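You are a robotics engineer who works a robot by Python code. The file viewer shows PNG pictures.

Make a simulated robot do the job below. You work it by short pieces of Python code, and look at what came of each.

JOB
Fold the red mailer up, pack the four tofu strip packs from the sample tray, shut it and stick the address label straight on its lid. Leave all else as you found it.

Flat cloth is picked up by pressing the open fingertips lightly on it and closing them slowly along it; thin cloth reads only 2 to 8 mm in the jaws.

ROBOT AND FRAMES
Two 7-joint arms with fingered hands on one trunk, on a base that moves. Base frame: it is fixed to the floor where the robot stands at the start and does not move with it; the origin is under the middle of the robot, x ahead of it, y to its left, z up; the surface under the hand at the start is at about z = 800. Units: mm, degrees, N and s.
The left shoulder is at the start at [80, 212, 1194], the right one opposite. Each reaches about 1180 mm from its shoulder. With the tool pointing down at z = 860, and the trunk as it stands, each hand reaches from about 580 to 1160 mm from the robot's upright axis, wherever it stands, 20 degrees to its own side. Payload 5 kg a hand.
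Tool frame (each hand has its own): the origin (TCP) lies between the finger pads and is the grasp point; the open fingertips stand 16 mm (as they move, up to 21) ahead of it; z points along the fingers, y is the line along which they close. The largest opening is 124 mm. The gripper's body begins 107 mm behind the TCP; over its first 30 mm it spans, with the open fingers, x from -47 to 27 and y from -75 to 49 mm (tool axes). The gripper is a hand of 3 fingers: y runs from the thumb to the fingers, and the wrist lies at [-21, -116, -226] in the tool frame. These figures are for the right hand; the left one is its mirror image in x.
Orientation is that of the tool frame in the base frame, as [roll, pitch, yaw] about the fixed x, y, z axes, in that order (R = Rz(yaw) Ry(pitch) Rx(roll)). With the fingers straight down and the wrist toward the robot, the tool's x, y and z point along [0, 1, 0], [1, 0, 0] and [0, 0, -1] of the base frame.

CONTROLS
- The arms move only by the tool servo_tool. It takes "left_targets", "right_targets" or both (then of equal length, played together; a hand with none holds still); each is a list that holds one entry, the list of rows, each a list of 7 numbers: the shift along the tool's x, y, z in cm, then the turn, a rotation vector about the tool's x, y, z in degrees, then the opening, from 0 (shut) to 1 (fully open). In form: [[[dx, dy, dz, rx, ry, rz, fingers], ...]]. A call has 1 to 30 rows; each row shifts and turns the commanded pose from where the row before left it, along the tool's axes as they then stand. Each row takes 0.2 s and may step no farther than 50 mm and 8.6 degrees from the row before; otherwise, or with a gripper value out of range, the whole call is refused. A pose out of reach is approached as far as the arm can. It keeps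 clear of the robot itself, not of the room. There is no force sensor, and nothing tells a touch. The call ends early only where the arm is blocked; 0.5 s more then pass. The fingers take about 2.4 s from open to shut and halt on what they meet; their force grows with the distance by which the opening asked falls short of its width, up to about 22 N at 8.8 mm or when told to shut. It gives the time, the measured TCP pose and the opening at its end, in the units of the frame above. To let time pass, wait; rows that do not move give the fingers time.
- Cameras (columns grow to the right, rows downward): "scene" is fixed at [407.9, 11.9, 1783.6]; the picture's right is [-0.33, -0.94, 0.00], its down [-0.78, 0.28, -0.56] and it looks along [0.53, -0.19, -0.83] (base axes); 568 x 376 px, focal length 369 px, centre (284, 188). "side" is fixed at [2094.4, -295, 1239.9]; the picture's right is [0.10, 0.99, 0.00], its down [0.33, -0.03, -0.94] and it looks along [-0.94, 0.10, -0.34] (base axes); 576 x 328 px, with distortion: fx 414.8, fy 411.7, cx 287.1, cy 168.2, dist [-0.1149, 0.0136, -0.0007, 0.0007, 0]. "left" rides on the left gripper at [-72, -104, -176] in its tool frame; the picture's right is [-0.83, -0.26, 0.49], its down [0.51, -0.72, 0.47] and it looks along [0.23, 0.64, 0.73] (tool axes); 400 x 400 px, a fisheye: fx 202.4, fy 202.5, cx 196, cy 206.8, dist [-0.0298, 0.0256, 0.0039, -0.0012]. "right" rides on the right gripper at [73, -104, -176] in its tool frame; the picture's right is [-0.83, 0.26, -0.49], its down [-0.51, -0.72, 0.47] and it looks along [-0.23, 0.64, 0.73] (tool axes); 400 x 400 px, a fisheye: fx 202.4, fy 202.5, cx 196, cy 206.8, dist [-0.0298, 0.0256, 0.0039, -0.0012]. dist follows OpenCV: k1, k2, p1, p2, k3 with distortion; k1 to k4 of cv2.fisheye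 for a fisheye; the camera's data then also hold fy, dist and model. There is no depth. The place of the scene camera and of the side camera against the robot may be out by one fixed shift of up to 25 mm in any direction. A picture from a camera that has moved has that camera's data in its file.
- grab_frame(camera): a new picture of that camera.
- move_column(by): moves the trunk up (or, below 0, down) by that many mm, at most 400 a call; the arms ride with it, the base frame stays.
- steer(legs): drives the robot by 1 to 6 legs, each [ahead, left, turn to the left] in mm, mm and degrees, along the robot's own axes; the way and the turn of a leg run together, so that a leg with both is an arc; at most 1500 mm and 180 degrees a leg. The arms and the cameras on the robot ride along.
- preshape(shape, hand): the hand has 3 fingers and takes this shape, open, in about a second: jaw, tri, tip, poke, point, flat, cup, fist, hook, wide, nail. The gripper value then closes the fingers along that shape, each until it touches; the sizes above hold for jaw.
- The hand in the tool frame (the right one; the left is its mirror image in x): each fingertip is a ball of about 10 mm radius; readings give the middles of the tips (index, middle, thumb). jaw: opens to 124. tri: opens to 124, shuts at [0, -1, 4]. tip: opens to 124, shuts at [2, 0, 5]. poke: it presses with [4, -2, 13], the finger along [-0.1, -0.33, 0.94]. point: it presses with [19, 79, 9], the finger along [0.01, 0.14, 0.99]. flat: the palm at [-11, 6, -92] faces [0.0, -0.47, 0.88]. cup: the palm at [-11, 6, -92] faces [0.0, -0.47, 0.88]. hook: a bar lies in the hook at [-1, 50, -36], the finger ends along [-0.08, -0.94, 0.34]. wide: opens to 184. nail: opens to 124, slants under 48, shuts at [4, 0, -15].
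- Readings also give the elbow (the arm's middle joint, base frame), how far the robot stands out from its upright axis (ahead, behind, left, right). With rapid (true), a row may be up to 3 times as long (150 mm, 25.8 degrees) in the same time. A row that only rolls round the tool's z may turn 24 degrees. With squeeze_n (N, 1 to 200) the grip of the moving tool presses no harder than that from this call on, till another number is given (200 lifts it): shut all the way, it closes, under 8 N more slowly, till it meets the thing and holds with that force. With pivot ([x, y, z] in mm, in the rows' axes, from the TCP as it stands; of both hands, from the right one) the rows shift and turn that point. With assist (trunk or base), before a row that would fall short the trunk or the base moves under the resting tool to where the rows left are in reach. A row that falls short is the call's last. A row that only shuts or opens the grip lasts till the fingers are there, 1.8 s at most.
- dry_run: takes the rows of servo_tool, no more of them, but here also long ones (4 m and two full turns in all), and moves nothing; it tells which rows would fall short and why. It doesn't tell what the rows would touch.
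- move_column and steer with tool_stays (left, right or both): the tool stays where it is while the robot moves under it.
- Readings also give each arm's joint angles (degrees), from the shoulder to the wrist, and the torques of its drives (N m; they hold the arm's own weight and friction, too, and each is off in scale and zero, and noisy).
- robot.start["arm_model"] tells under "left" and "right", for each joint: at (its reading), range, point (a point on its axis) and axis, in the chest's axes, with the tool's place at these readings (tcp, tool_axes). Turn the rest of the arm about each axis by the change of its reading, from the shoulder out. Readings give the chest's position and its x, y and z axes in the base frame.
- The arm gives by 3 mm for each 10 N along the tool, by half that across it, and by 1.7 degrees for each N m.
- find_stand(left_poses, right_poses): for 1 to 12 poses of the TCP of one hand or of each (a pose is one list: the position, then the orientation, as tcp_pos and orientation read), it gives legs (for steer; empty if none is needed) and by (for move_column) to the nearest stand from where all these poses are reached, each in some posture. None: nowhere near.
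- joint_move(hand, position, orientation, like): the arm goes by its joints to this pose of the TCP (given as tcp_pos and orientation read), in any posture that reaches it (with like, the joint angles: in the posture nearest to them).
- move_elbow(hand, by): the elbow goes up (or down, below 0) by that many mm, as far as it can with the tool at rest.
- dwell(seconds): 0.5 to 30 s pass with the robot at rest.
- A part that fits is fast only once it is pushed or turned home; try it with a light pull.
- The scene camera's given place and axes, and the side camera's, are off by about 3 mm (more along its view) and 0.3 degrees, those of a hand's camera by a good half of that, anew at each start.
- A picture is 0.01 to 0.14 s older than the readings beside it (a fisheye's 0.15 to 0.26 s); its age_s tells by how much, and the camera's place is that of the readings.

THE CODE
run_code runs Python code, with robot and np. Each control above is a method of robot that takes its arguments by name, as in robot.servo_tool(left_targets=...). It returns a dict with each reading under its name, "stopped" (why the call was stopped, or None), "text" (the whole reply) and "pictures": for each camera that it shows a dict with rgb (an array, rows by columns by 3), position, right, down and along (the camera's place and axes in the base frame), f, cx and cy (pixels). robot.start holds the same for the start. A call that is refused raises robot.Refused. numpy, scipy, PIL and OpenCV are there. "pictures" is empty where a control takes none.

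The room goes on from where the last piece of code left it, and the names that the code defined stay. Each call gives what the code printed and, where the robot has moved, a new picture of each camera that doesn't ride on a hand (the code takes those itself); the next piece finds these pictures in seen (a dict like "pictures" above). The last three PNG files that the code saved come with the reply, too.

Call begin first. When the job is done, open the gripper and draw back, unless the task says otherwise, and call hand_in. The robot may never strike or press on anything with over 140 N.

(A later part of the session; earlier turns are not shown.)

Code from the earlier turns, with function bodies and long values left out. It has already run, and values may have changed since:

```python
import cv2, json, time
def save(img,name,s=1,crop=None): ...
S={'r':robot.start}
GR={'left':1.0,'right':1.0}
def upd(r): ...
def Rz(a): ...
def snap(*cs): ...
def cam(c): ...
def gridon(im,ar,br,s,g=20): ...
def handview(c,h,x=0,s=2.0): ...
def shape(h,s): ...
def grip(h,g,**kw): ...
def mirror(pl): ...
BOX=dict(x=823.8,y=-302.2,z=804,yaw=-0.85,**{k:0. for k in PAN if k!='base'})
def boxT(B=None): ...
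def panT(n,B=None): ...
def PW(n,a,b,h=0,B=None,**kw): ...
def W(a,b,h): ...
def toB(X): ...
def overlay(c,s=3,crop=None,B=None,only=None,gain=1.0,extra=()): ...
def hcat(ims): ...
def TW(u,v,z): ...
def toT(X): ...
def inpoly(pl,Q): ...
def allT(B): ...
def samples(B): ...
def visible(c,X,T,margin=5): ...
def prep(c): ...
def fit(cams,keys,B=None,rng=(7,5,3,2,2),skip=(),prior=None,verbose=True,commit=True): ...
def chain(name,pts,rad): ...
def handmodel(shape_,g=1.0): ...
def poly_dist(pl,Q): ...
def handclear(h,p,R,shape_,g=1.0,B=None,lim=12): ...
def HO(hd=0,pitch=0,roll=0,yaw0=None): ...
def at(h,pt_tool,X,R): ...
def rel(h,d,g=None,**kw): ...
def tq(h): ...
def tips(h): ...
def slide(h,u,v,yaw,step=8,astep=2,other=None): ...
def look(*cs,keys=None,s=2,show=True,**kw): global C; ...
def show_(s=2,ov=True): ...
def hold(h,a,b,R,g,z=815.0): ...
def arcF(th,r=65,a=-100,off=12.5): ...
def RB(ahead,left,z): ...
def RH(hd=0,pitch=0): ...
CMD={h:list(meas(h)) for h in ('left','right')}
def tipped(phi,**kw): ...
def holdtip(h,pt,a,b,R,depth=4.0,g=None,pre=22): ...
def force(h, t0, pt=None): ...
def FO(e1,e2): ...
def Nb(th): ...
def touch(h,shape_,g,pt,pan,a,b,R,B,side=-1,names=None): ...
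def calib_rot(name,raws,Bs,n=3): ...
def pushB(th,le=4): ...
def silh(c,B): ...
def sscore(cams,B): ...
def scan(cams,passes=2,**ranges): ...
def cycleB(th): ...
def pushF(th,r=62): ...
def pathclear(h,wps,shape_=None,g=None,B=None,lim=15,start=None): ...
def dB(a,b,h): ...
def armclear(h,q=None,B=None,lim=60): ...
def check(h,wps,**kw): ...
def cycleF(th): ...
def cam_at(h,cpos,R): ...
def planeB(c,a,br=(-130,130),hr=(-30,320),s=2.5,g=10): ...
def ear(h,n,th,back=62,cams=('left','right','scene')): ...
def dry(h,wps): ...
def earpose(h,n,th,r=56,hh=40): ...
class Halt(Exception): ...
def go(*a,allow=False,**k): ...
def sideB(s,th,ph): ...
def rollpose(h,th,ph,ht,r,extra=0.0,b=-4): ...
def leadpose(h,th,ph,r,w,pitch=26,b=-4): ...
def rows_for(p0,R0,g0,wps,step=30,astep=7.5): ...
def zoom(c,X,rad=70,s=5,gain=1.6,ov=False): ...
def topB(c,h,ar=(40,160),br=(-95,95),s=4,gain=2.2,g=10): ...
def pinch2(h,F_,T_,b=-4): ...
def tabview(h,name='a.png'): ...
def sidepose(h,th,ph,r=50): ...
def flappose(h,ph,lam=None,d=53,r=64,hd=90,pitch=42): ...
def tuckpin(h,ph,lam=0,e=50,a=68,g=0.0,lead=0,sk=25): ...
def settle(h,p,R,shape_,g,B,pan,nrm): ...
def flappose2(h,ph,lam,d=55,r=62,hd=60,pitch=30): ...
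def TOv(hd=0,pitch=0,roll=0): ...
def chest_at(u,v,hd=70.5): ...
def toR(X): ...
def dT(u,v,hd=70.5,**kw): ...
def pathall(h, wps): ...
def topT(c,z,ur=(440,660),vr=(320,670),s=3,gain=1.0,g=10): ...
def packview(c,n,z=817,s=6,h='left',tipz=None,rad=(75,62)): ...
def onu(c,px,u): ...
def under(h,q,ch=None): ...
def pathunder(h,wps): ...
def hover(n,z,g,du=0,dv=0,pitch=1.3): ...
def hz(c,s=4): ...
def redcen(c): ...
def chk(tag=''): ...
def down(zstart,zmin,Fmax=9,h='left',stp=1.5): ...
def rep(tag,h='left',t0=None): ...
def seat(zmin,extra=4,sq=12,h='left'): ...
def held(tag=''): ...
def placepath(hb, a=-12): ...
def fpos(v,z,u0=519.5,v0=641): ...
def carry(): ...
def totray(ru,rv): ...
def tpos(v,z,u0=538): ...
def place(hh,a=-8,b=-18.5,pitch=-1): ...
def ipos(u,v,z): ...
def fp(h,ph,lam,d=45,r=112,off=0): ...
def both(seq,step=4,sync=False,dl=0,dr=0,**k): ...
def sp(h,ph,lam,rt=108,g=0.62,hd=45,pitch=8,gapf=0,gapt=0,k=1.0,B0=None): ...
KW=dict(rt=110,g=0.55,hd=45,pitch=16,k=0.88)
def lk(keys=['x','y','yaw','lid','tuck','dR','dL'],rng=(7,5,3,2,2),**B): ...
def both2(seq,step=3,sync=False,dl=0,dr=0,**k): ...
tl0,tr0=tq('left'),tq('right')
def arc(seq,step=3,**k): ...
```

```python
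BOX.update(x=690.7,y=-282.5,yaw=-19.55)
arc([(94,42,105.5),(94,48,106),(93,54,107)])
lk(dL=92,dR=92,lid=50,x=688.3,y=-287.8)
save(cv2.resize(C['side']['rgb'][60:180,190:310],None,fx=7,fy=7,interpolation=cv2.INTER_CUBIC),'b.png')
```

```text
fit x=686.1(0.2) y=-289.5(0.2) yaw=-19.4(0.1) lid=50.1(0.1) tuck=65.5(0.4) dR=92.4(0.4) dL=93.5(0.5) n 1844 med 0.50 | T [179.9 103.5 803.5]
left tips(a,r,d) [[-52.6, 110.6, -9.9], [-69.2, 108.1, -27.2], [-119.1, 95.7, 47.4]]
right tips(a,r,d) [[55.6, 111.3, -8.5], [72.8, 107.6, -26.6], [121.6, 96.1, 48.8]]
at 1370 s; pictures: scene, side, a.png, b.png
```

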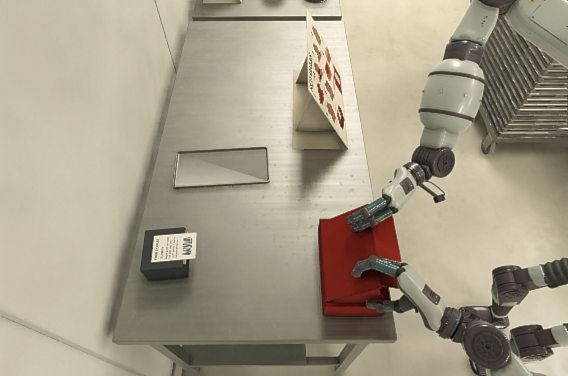

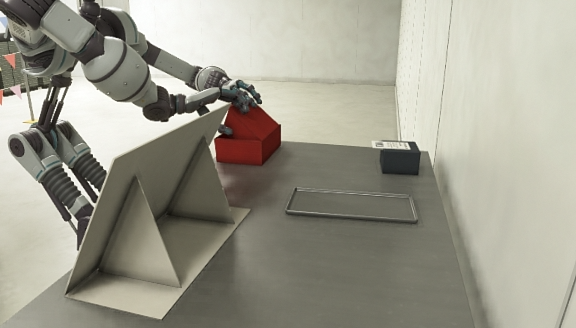

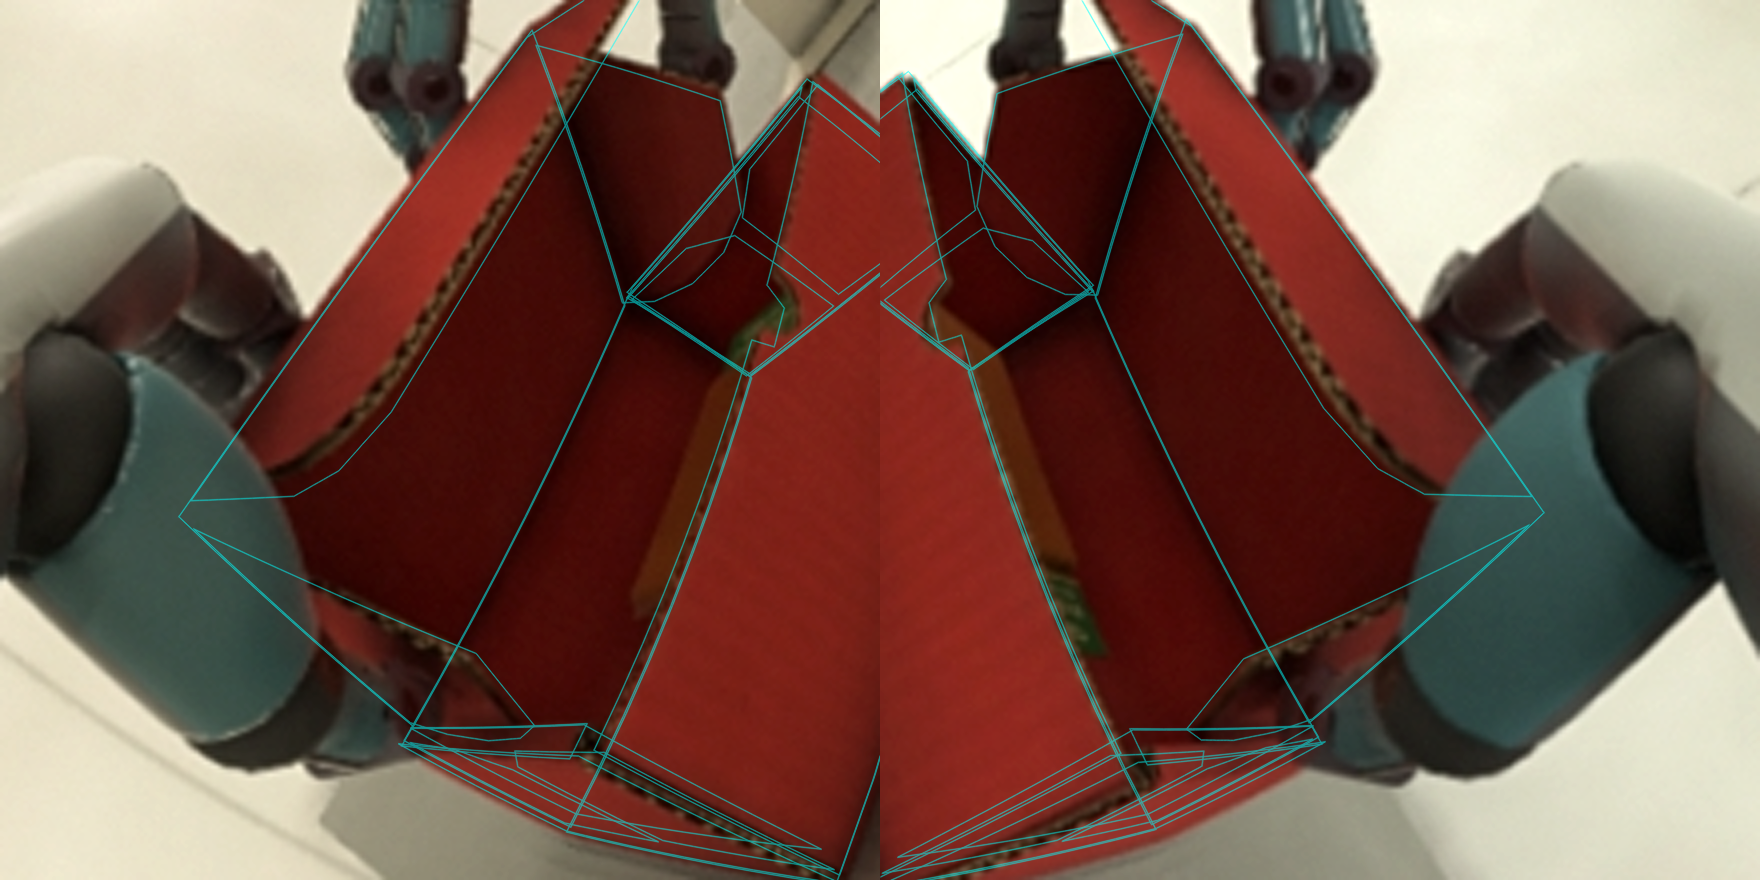

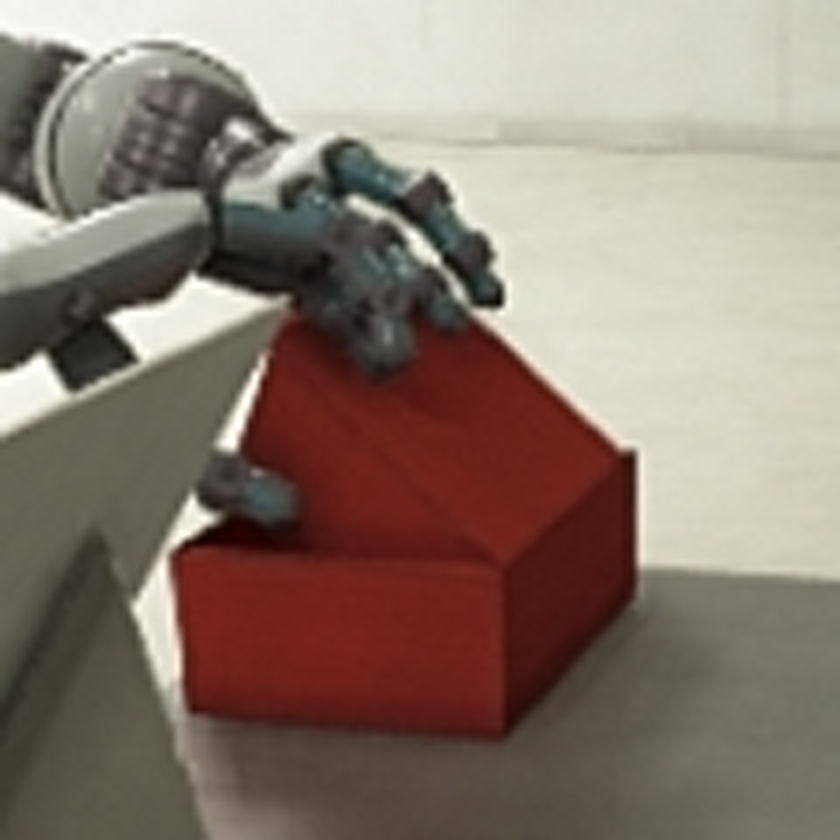

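```python
BC=dict(BOX,x=690.7,y=-282.5,yaw=-19.55)
def arc2(seq,step=3):
    wl=[sp('left',90,b,**dict(KW,rt=c,gapt=gt,B0=BC))[:3] for b,c,gt in seq]; wr=[sp('right',90,b,**dict(KW,rt=c,gapt=gt,B0=BC))[:3] for b,c,gt in seq]
    print(pathclear('left',wl,lim=8),pathclear('right',wr,lim=8))
    return go(left=wl,right=wr,step=step,astep=2,sync=False,quiet=True)
arc2([(54,107,17),(60,108,17)])
upd(robot.dwell(seconds=2))
lk(dL=90,dR=90,lid=56,tuck=60)
arc2([(54,108,17),(48,108,17)])
lk(lid=50,rng=(12,9,5,3,2,2))
save(cv2.resize(C['side']['rgb'][60:180,190:310],None,fx=7,fy=7,interpolation=cv2.INTER_CUBIC),'b.png')
```

```text
{'lid': (-11.2, 'index', 1), 'tuck': (-7.7, 'index', 1)} {'lid': (-11.4, 'index', 1), 'tuck': (-8.2, 'index', 1)}
fit x=687.5(0.1) y=-290.5(0.2) yaw=-19.4(0.1) lid=55.4(0.1) tuck=63.9(0.3) dR=90.6(0.8) dL=91.1(0.5) n 1929 med 0.46 | T [181.5 103.  803.5]
left tips(a,r,d) [[-74.0, 110.0, -7.6], [-91.2, 108.1, -25.0], [-140.8, 95.8, 49.7]]
right tips(a,r,d) [[75.5, 110.3, -8.7], [91.8, 107.8, -25.0], [140.5, 96.0, 50.4]]
{'lid': (8.0, 'indexT', 0)} {'lid': (7.7, 'indexT', 0)}
fit x=687.2(0.1) y=-291.0(0.2) yaw=-19.3(0.1) lid=48.8(0.1) tuck=66.0(0.4) dR=90.8(0.5) dL=93.8(0.5) n 2125 med 0.50 | T [181.4 102.4 803.5]
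left tips(a,r,d) [[-72.4, 111.0, -20.1], [-90.2, 107.0, -37.1], [-139.7, 99.6, 38.4]]
right tips(a,r,d) [[74.4, 111.5, -21.5], [90.8, 108.0, -37.6], [139.3, 100.6, 38.5]]
at 1379 s; pictures: scene, side, a.png, b.png
```

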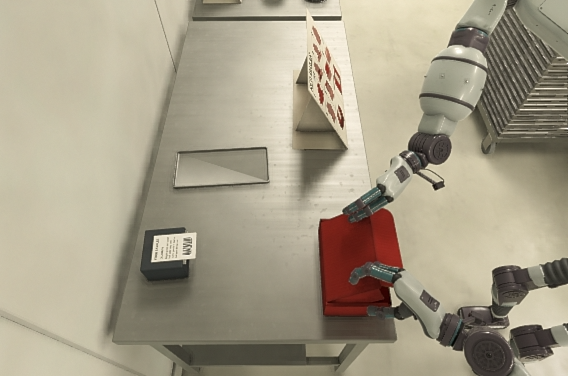

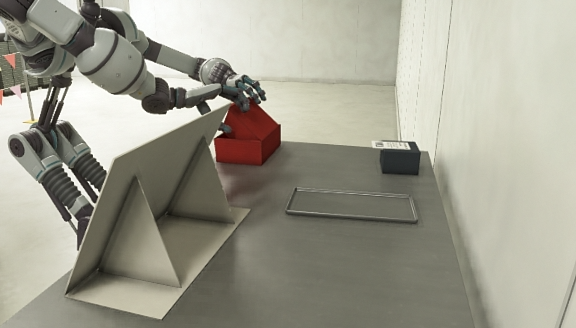

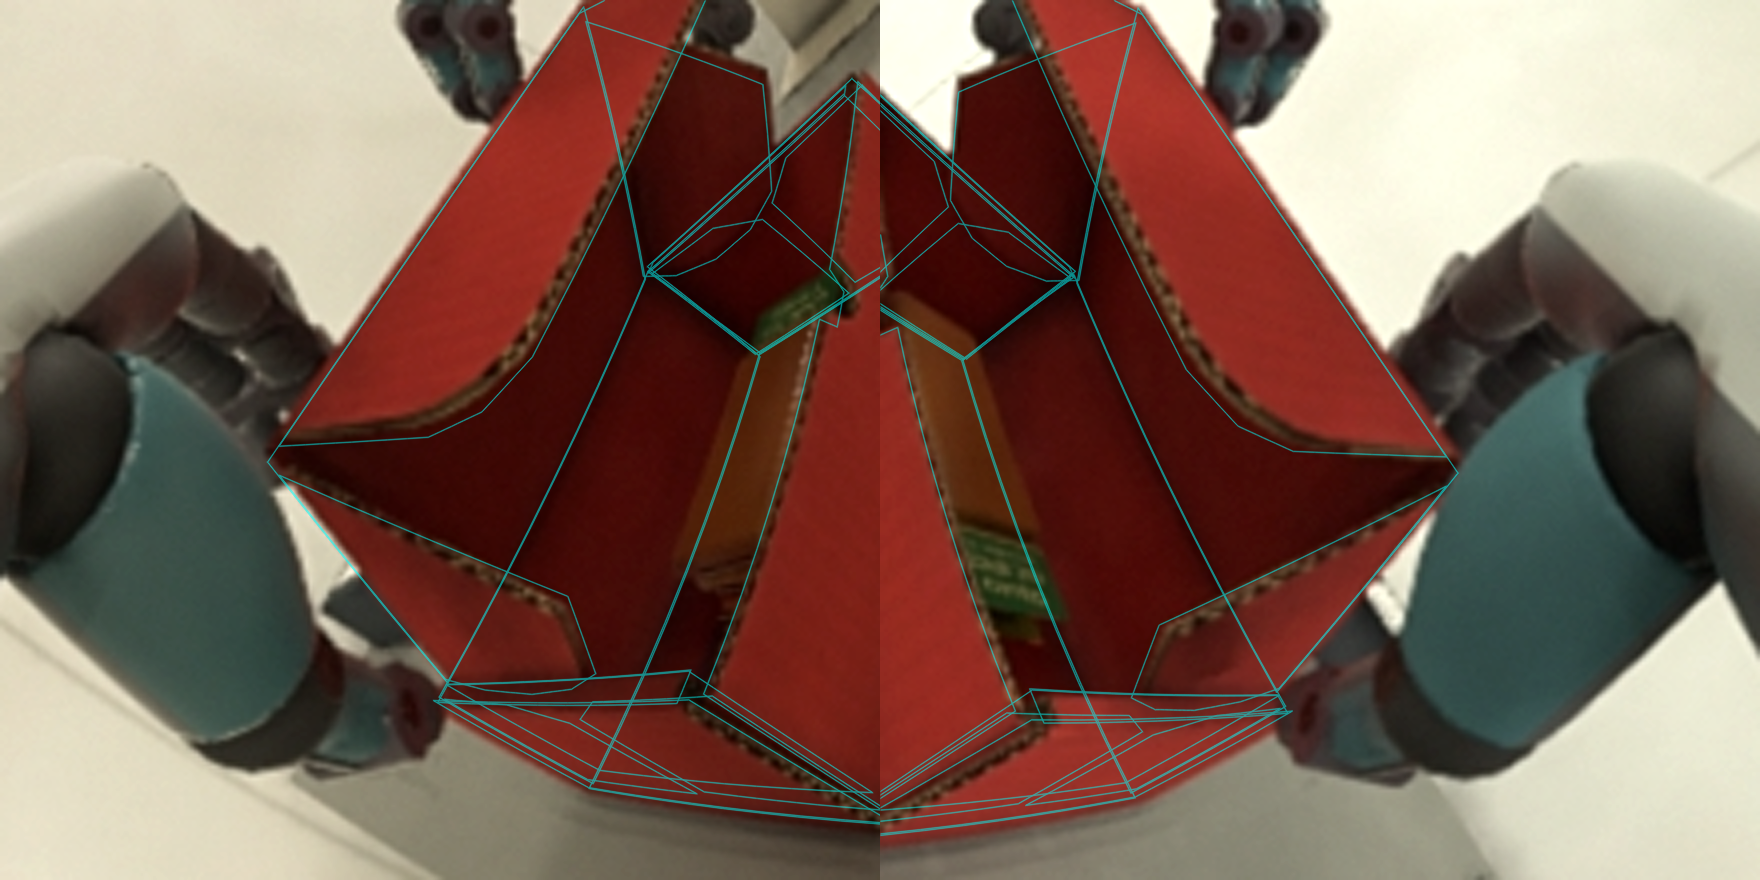

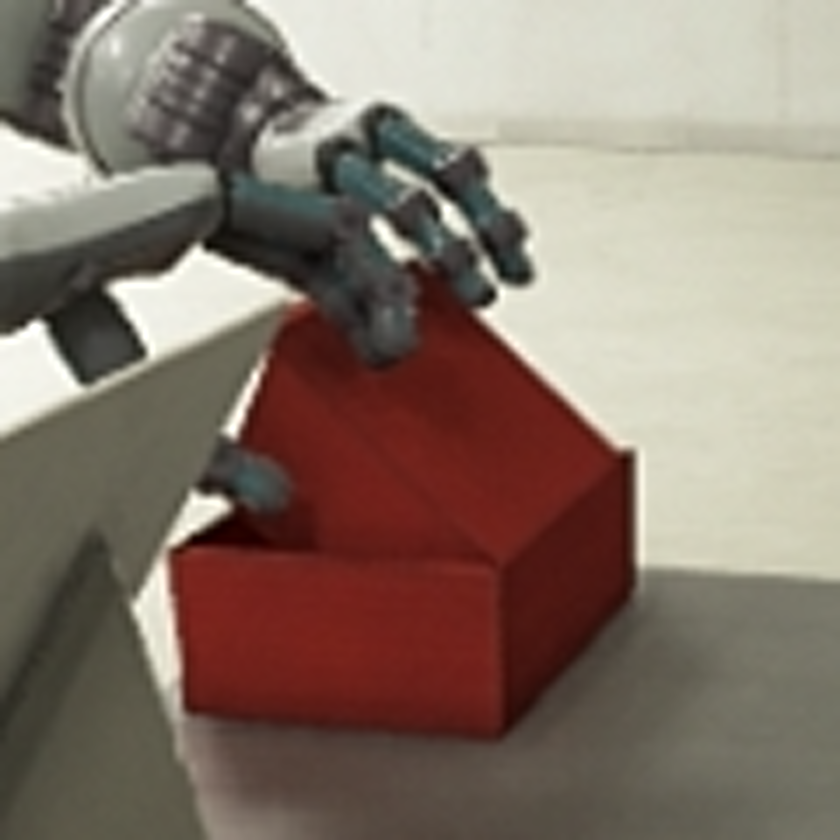

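```python
Av=Rz(BOX['yaw'])@np.array([1.,0,0]); up=np.array([0,0,1.])
wl=[(CMD['left'][0]-Av*75+up*8,CMD['left'][1]),(W(-170,-60,215),HO(-30,15))]
wr=[(CMD['right'][0]+Av*75+up*8,CMD['right'][1]),(W(215,-30,150),HO(60,30))]
pathall('left',wl); pathall('right',wr)
def rp(lam,tau,e=42,a=0,pit=0,gap=0,hd=0,B0=None,h='left'):
    B=dict(BOX if B0 is None else B0,lid=lam,tuck=tau); R=HO(hd,pit)
    T=PW('tuck',a,304.5+e,-12.5-gap,B=B); Rl,tl=panT('lid',B); n=Rl[:,2]
    L=(n@(tl-T-R[:,2]*2)-12.5-gap)/(n@R[:,1]); g=(L-20)/124
    p=T+R[:,1]*L/2-R[:,2]*2.5
    return p,R,float(g),B,(Rl.T@(T+R[:,1]*L-tl))[1]-154.5
for lam,tau,pit,gap in [(49,63,8,5),(49,63,8,0),(50,85,6,0),(52,105,4,0),(60,105,10,0),(67,105,16,0)]:
    p,R,g,B,rf=rp(lam,tau,pit=pit,gap=gap); print(lam,tau,np.round(toB(p)),'g %.2f rf %.0f'%(g,rf),handclear('left',p,R,'jaw',g,B,15),np.round(toB(PW('tuck',0,376.5,-2.5,B=B)),1))
print(toB(PW('F',50,-154,0)))
```

```text
left arm-box [] room {'card': (530, 'fing'), 'wall': (599, 'fing'), 'disp': (537, 'hand'), 'table': (176, 'hand')} hand-box {'lid': (8.7, 'indexT', 0), 'tuck': (19.7, 'index', 0), 'dL': (12.8, 'indexT', 0), 'sL': (39.9, 'thumbT', 0), 'pL': (39.7, 'thumbT', 0)} | every row is in reach
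right arm-box [] room {'card': (154, 'hand'), 'wall': (599, 'fing'), 'disp': (527, 'hand'), 'table': (176, 'hand')} hand-box {'lid': (9.0, 'indexT', 0), 'tuck': (19.7, 'index', 0), 'dR': (12.8, 'indexT', 0)} | every row is in reach
49 63 [ -0. -49. 184.] g 0.35 rf 143 {'lid': (4.8, 'midT'), 'tuck': (4.8, 'thumbT')} [  -0.  -102.1  152.2]
49 63 [ -0. -49. 179.] g 0.32 rf 141 {'lid': (-0.2, 'midT'), 'tuck': (-0.2, 'thumbT')} [  -0.  -102.1  152.2]
50 85 [ -0. -38. 160.] g 0.44 rf 114 {'lid': (-0.2, 'indexT'), 'tuck': (0.4, 'thumbT')} [ -0.  -88.9 125.7]
52 105 [ -0. -25. 142.] g 0.52 rf 89 {'lid': (-0.3, 'midT'), 'tuck': (0.7, 'thumbT')} [ -0.  -70.1 105.4]
60 105 [ -0. -31. 126.] g 0.55 rf 84 {'lid': (-0.3, 'midT'), 'tuck': (0.7, 'thumbT')} [ -0.  -72.6  84.6]
67 105 [ -0. -35. 112.] g 0.56 rf 82 {'F': (12.9, 'thumbT'), 'lid': (-0.3, 'midT'), 'tuck': (0.7, 'thumbT')} [  0.  -72.4  66.2]
[ 50.  -80.5  76.4]
at 1379 s; pictures: scene, side
```

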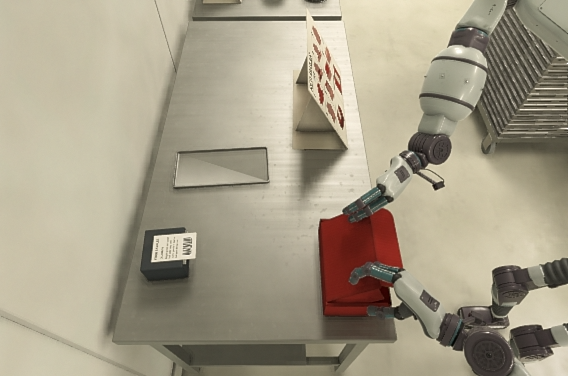

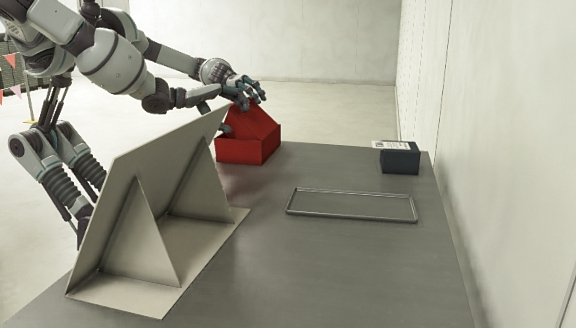

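```python
go(left=wl[:1],right=wr[:1],step=10,quiet=True,sync=False)
go(left=wl[1:],right=wr[1:],step=18)
def lk(keys=['x','y','yaw','lid','tuck'],rng=(9,7,5,3,2,2),**B):
    BOX.update(B); look('left','right','scene','side',keys=keys,show=False,rng=rng)
    save(hcat([overlay(C['left'],3,crop=(80,80,380,380),gain=1.2),overlay(C['right'],3,crop=(20,80,320,380),gain=1.2)]),'a.png')
    Rl,tl=panT('lid')
    t=(tips('left')-tl)@Rl-[0,154.5,0]; Rt,tt=panT('tuck'); print('fingers(a,r,d)',np.round(t[:2],1).tolist(),'thumb(a,e,d)',np.round((tips('left')[2]-tt)@Rt-[0,304.5,0],1),'tip',np.round(toB(PW('tuck',0,376.5,-2.5)),1))
BOX.update(dL=91,dR=91)
lk(['x','y','yaw','lid','tuck','F','B'],tuck=62)
```

```text
left at [ 506.4 -291.7 1018.6] err [-0.5 -0.2  0.1] ang 0.2 w 68.6 q [100.  63. -66. 126.  57. -57.  38.]
right at [ 881.5 -390.   954.3] err [1.3 0.4 0.8] ang 0.6 w 69.0 q [-17. 130.  15. 107.  51.  30.  42.]
fit x=687.2(0.2) y=-289.9(0.2) yaw=-19.4(0.1) lid=47.8(0.4) tuck=64.9(0.7) F=87.8(0.3) B=90.9(0.3) n 2047 med 0.49 | T [181.  103.5 803.5]
fingers(a,r,d) [[-140.1, 173.8, -40.9], [-161.8, 164.6, -49.0]] thumb(a,e,d) [-191.1   47.   -46.9] tip [  -0.  -103.6  149.1]
at 1384 s; pictures: scene, side, a.png
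```

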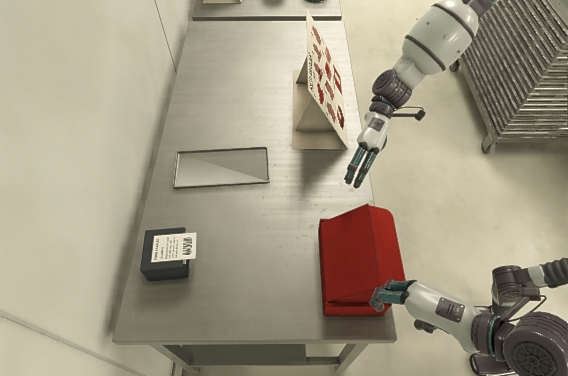

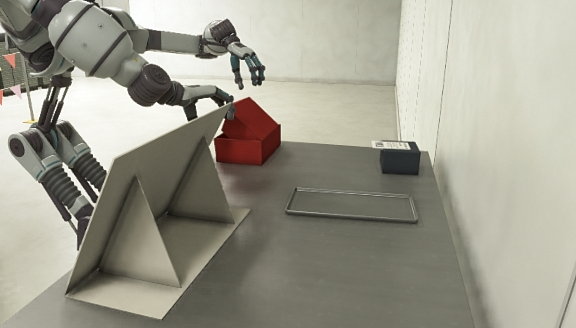

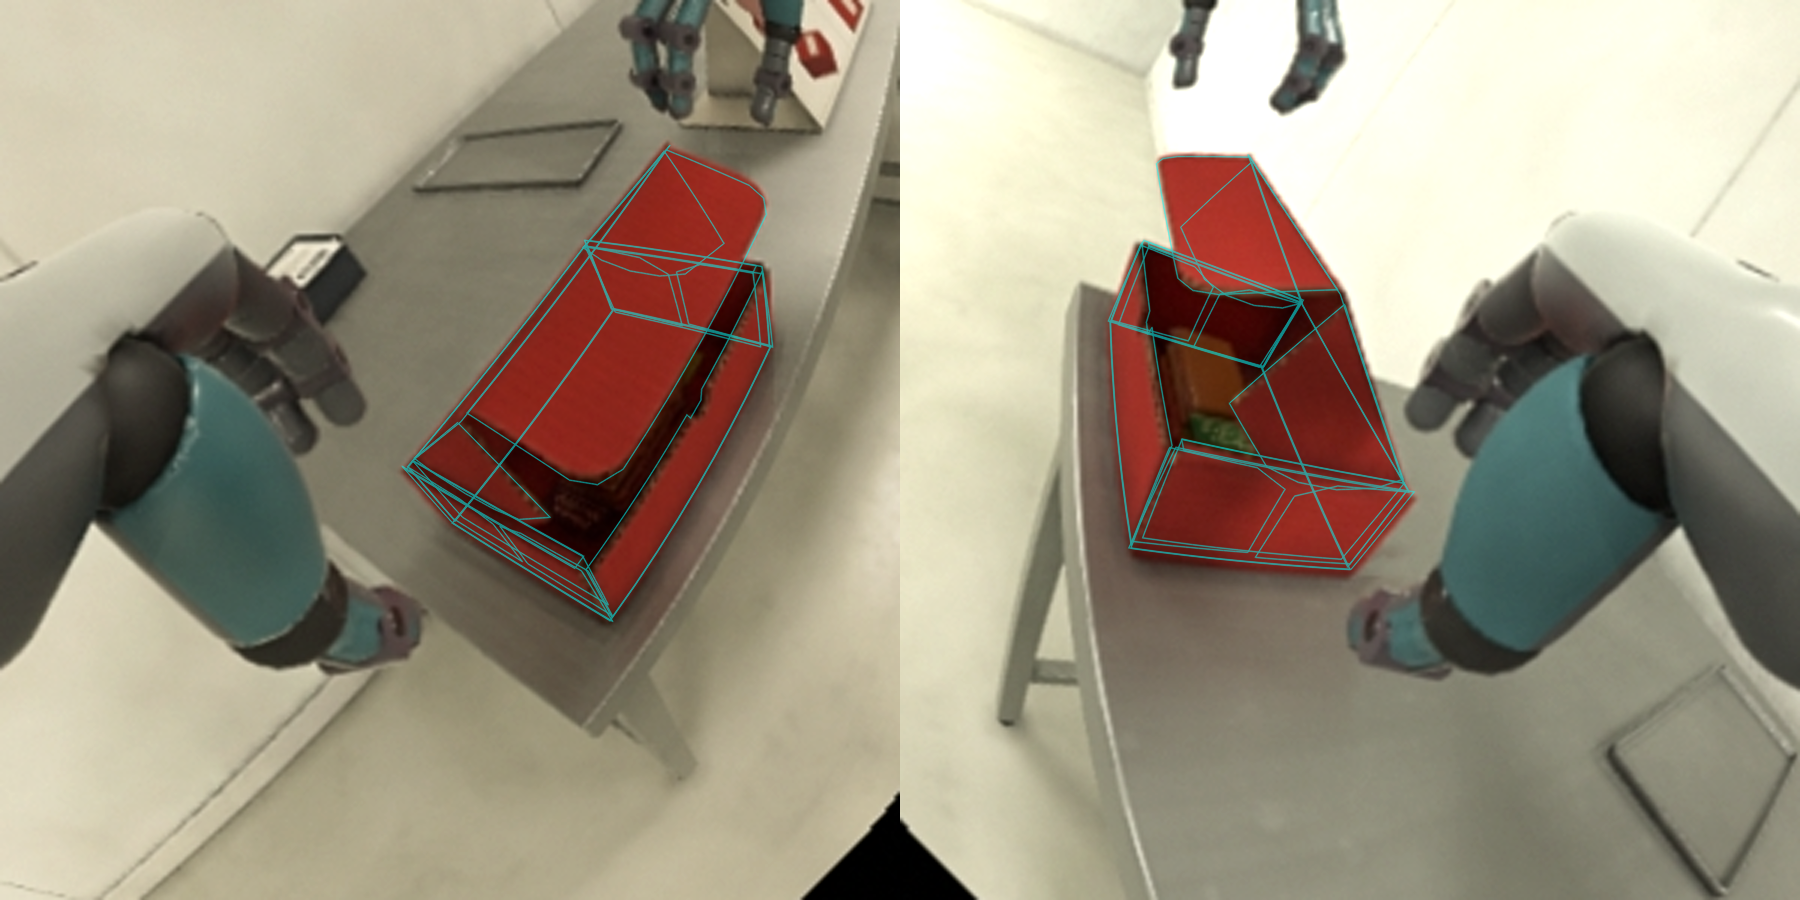

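```python
def rp(lam,tau,e=42,rf=106,a=2,gt=0,gf=0,B0=None):
    B=dict(BOX if B0 is None else B0,lid=lam,tuck=tau)
    T=PW('tuck',a,304.5+e,-12.5-gt,B=B); Fi=PW('lid',a,154.5+rf,-12.5-gf,B=B); v=Fi-T; L=np.linalg.norm(v)
    pit=np.degrees(np.arcsin(v[2]/L)+np.arcsin(2/L)); R=HO(0,pit,0,B['yaw']); g=(L-20)/124
    return (T+Fi)/2-R[:,2]*4,R,float(g),B,pit
for lam,tau,gap in [(47.8,65,5),(47.8,65,0),(49,85,0),(51,105,0),(59,105,0),(66,105,0)]:
    p,R,g,B,pit=rp(lam,tau,gt=gap,gf=gap); print(lam,tau,np.round(toB(p)),'g %.2f pit %.0f'%(g,pit),handclear('left',p,R,'jaw',g,B,15),np.round(toB(PW('tuck',0,376.5,-2.5,B=B)),1))
p,R,g,B,pit=rp(47.8,65,gt=5,gf=5)
wl=[(p+up*45-Av*60,R,g),(p+up*30,R,g),(p,R,g)]; pathall('left',wl)
wr=[(W(225,5,135),HO(60,36))]; pathall('right',wr); print(toB(wr[0][0]+wr[0][1]@[73,-104,-176]))
```

```text
47.8 65 [  2. -37. 171.] g 0.57 pit -8 {'lid': (5.1, 'midT'), 'tuck': (5.7, 'thumbT')} [   0.  -103.6  148.9]
47.8 65 [  2. -37. 167.] g 0.53 pit -8 {'lid': (0.1, 'midT'), 'tuck': (0.7, 'thumbT')} [   0.  -103.6  148.9]
49 85 [  2. -38. 157.] g 0.48 pit 3 {'lid': (0.1, 'midT'), 'tuck': (0.8, 'thumbT')} [  0.  -91.3 124.3]
51 105 [  2. -36. 148.] g 0.41 pit 15 {'lid': (0.2, 'indexT'), 'tuck': (1.0, 'thumbT')} [ -0.  -72.3 104.1]
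59 105 [  2. -45. 131.] g 0.41 pit 23 {'lid': (0.2, 'indexT'), 'tuck': (1.0, 'thumbT')} [ -0.  -74.7  83.3]
66 105 [  2. -50. 116.] g 0.41 pit 30 {'F': (10.6, 'thumbT'), 'lid': (0.2, 'indexT'), 'tuck': (1.0, 'thumbT')} [ -0.  -74.3  64.9]
left arm-box [] room {'card': (415, 'cam'), 'wall': (587, 'fing'), 'disp': (487, 'hand'), 'table': (240, 'hand')} hand-box {'lid': (5.0, 'midT', 2), 'tuck': (5.6, 'thumbT', 2), 'dL': (38.2, 'indexT', 0)} | every row is in reach
right arm-box [] room {'card': (110, 'hand'), 'wall': (579, 'fing'), 'disp': (498, 'hand'), 'table': (173, 'hand')} hand-box {} | every row is in reach
[ 351.  -152.   216.3]
at 1384 s; pictures: scene, side
```

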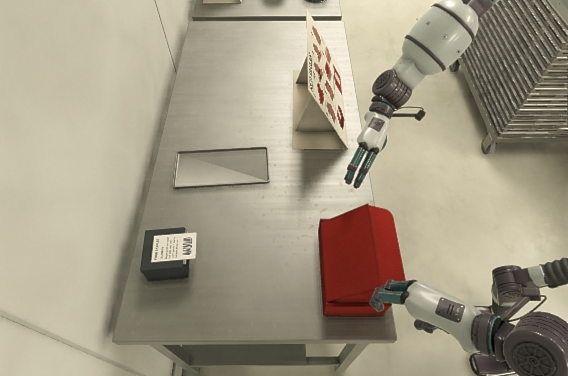

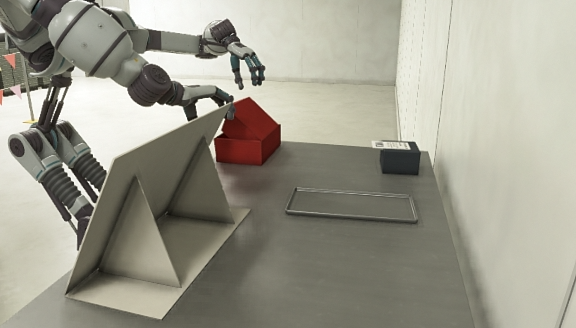

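```python
wr=[(W(215,-5,145),HO(60,33)),(W(190,25,140),HO(60,36)),(W(185,35,140),HO(60,36))]; pathall('right',wr)
go(left=wl,right=wr,step=12)
lk()
```

```text
right arm-box [] room {'card': (97, 'wrist'), 'wall': (549, 'fing'), 'disp': (459, 'hand'), 'table': (178, 'hand')} hand-box {} | every row is in reach
left at [ 676.6 -325.   972.5] err [-0.3  0.2 -2.2] ang 0.5 w 69.7 q [108.  29. -74. 109.  55. -96.  73.]
right at [ 873.9 -317.9  942.4] err [ 0.6  0.4 -1.1] ang 0.7 w 69.0 q [-29. 133.  25.  97.  55.  36.  41.]
fit x=687.5(0.2) y=-290.5(0.2) yaw=-19.0(0.1) lid=47.3(0.1) tuck=67.3(0.5) n 1546 med 0.34 | T [181.5 103.1 803.5]
fingers(a,r,d) [[9.8, 105.0, -14.9], [-15.0, 104.9, -14.8]] thumb(a,e,d) [  1.2  43.9 -15.8] tip [   0.  -101.8  148. ]
at 1388 s; pictures: scene, side, a.png
```

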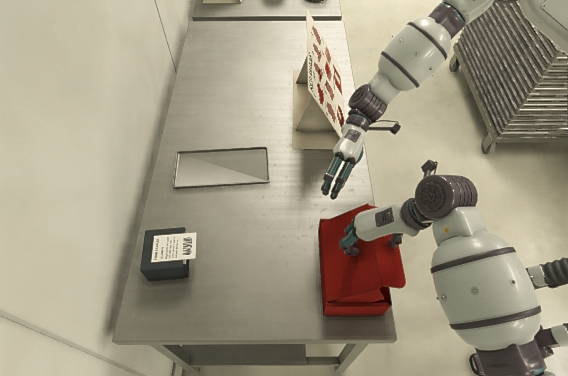

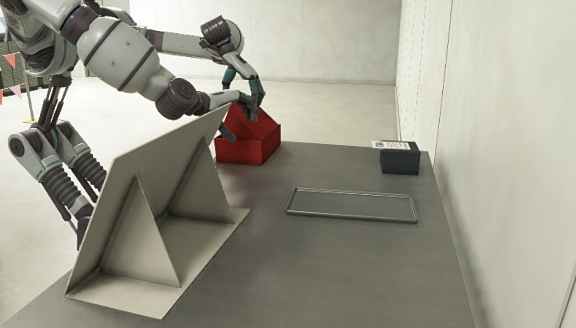

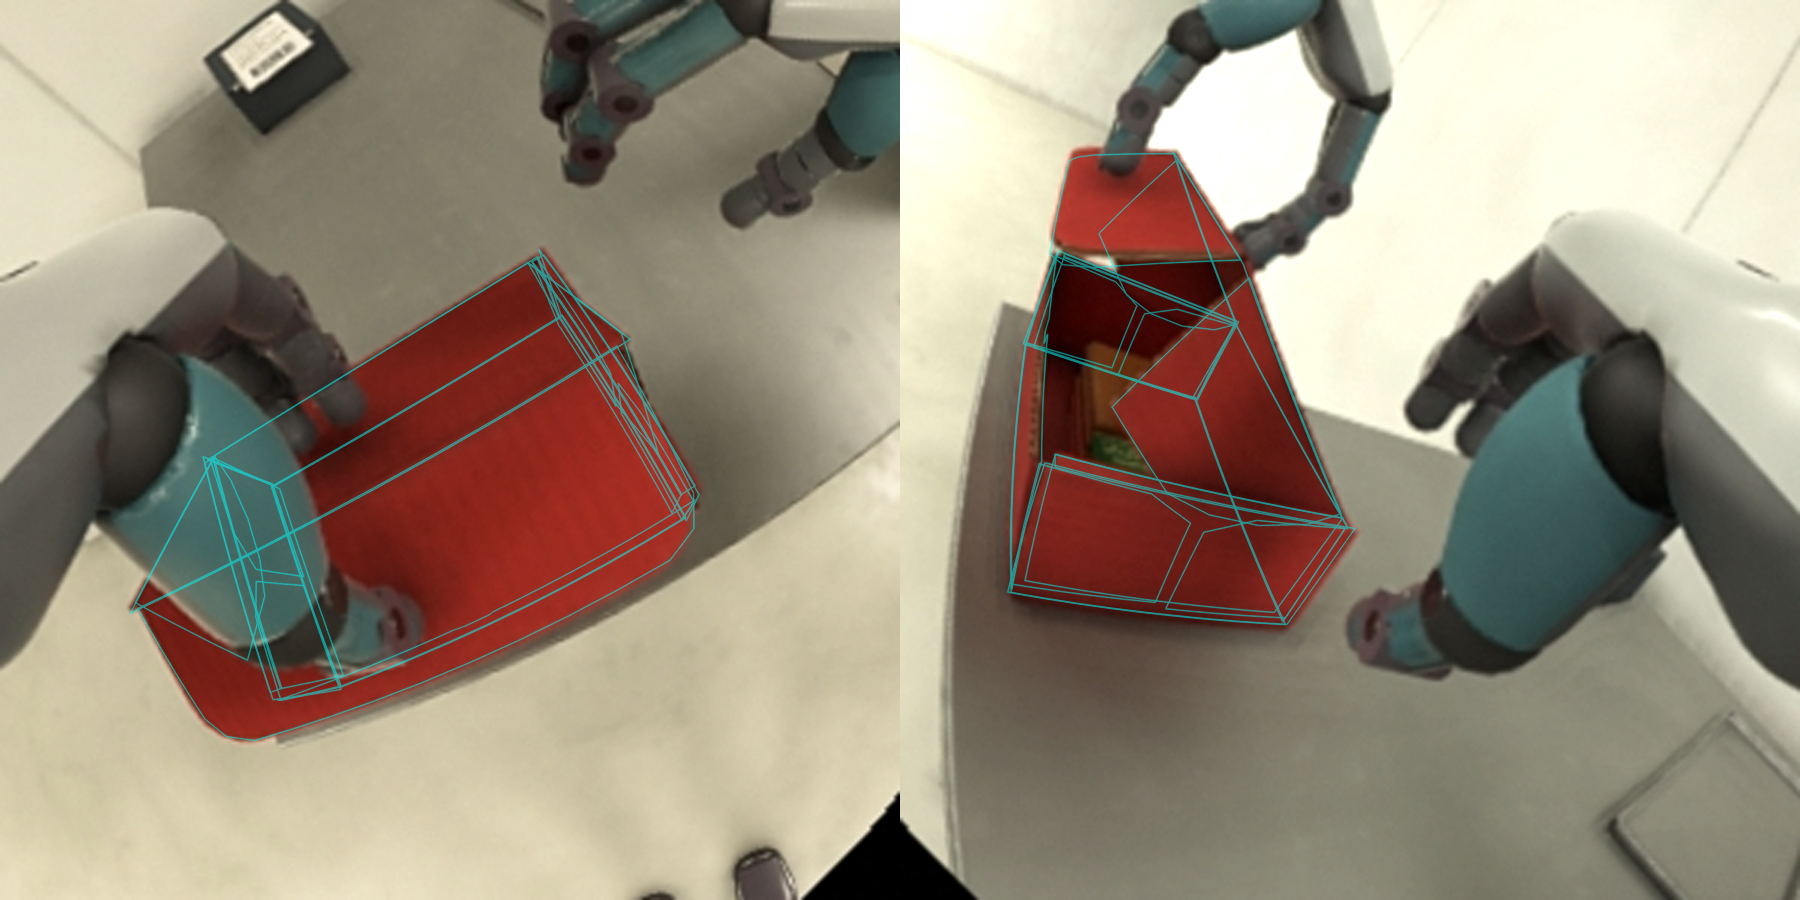

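```python
BOX.update(yaw=-19.3); BC=dict(BOX)
def ridge(seq,step=3,**k):
    w=[rp(a,b,B0=BC,**k)[:3] for a,b in seq]; return go(left=w,step=step,astep=2,sync=False,quiet=True)
ridge([(48,68),(48.5,77),(49.5,86)])
lk(lid=49.5,tuck=86); print(S['r']['left_gripper_width'],GR['left']*124)
```

```text
fit x=688.1(0.2) y=-289.6(0.2) yaw=-19.2(0.1) lid=50.3(0.1) tuck=82.3(0.6) n 1685 med 0.49 | T [181.8 104.1 803.5]
fingers(a,r,d) [[7.7, 104.8, -11.9], [-16.4, 104.5, -11.4]] thumb(a,e,d) [ -0.5  43.  -10.1] tip [ -0.  -94.6 122.9]
59.9 59.27611407136614
at 1391 s; pictures: scene, side, a.png
```

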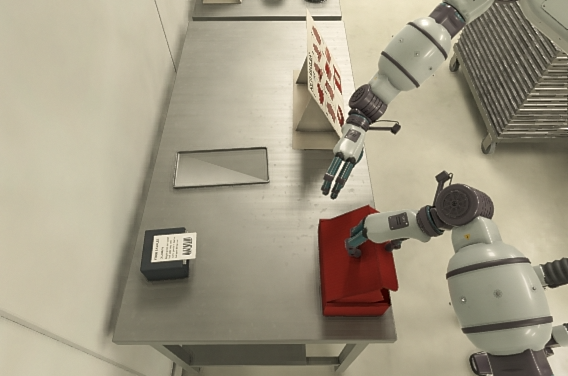

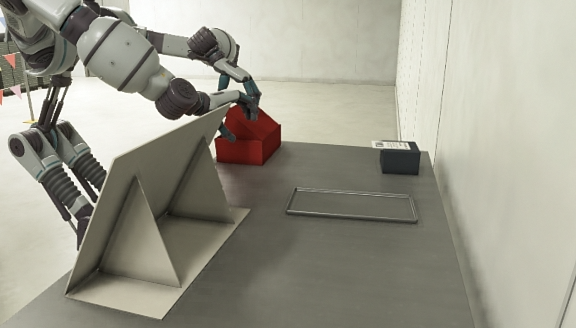

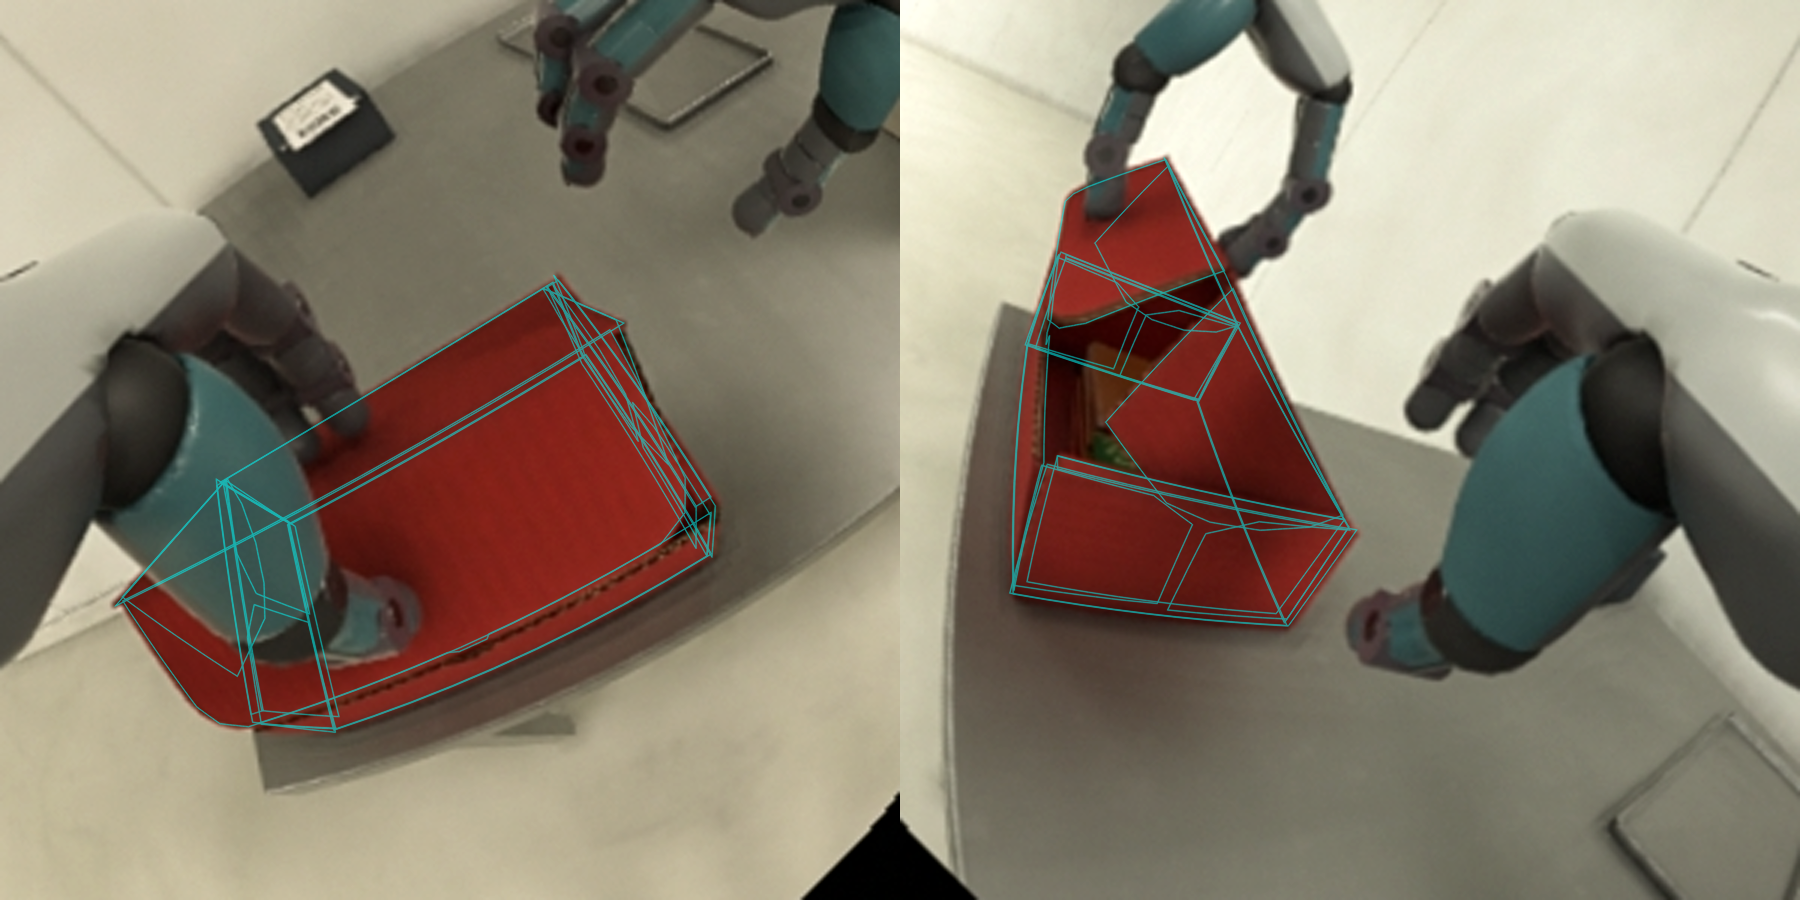

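```python
ridge([(50.5,96),(52,107)])
lk(lid=53,tuck=102); print(S['r']['left_gripper_width'],GR['left']*124)
```

```text
fit x=692.1(0.2) y=-278.9(0.2) yaw=-18.7(0.1) lid=54.8(0.1) tuck=89.7(0.6) n 1800 med 0.49 | T [182.  115.6 803.5]
fingers(a,r,d) [[8.5, 117.7, -8.9], [-14.2, 115.8, -9.9]] thumb(a,e,d) [  0.2  43.9 -10.2] tip [ -0.  -90.6 103.3]
47.1 50.46566714799921
at 1393 s; pictures: scene, side, a.png
```

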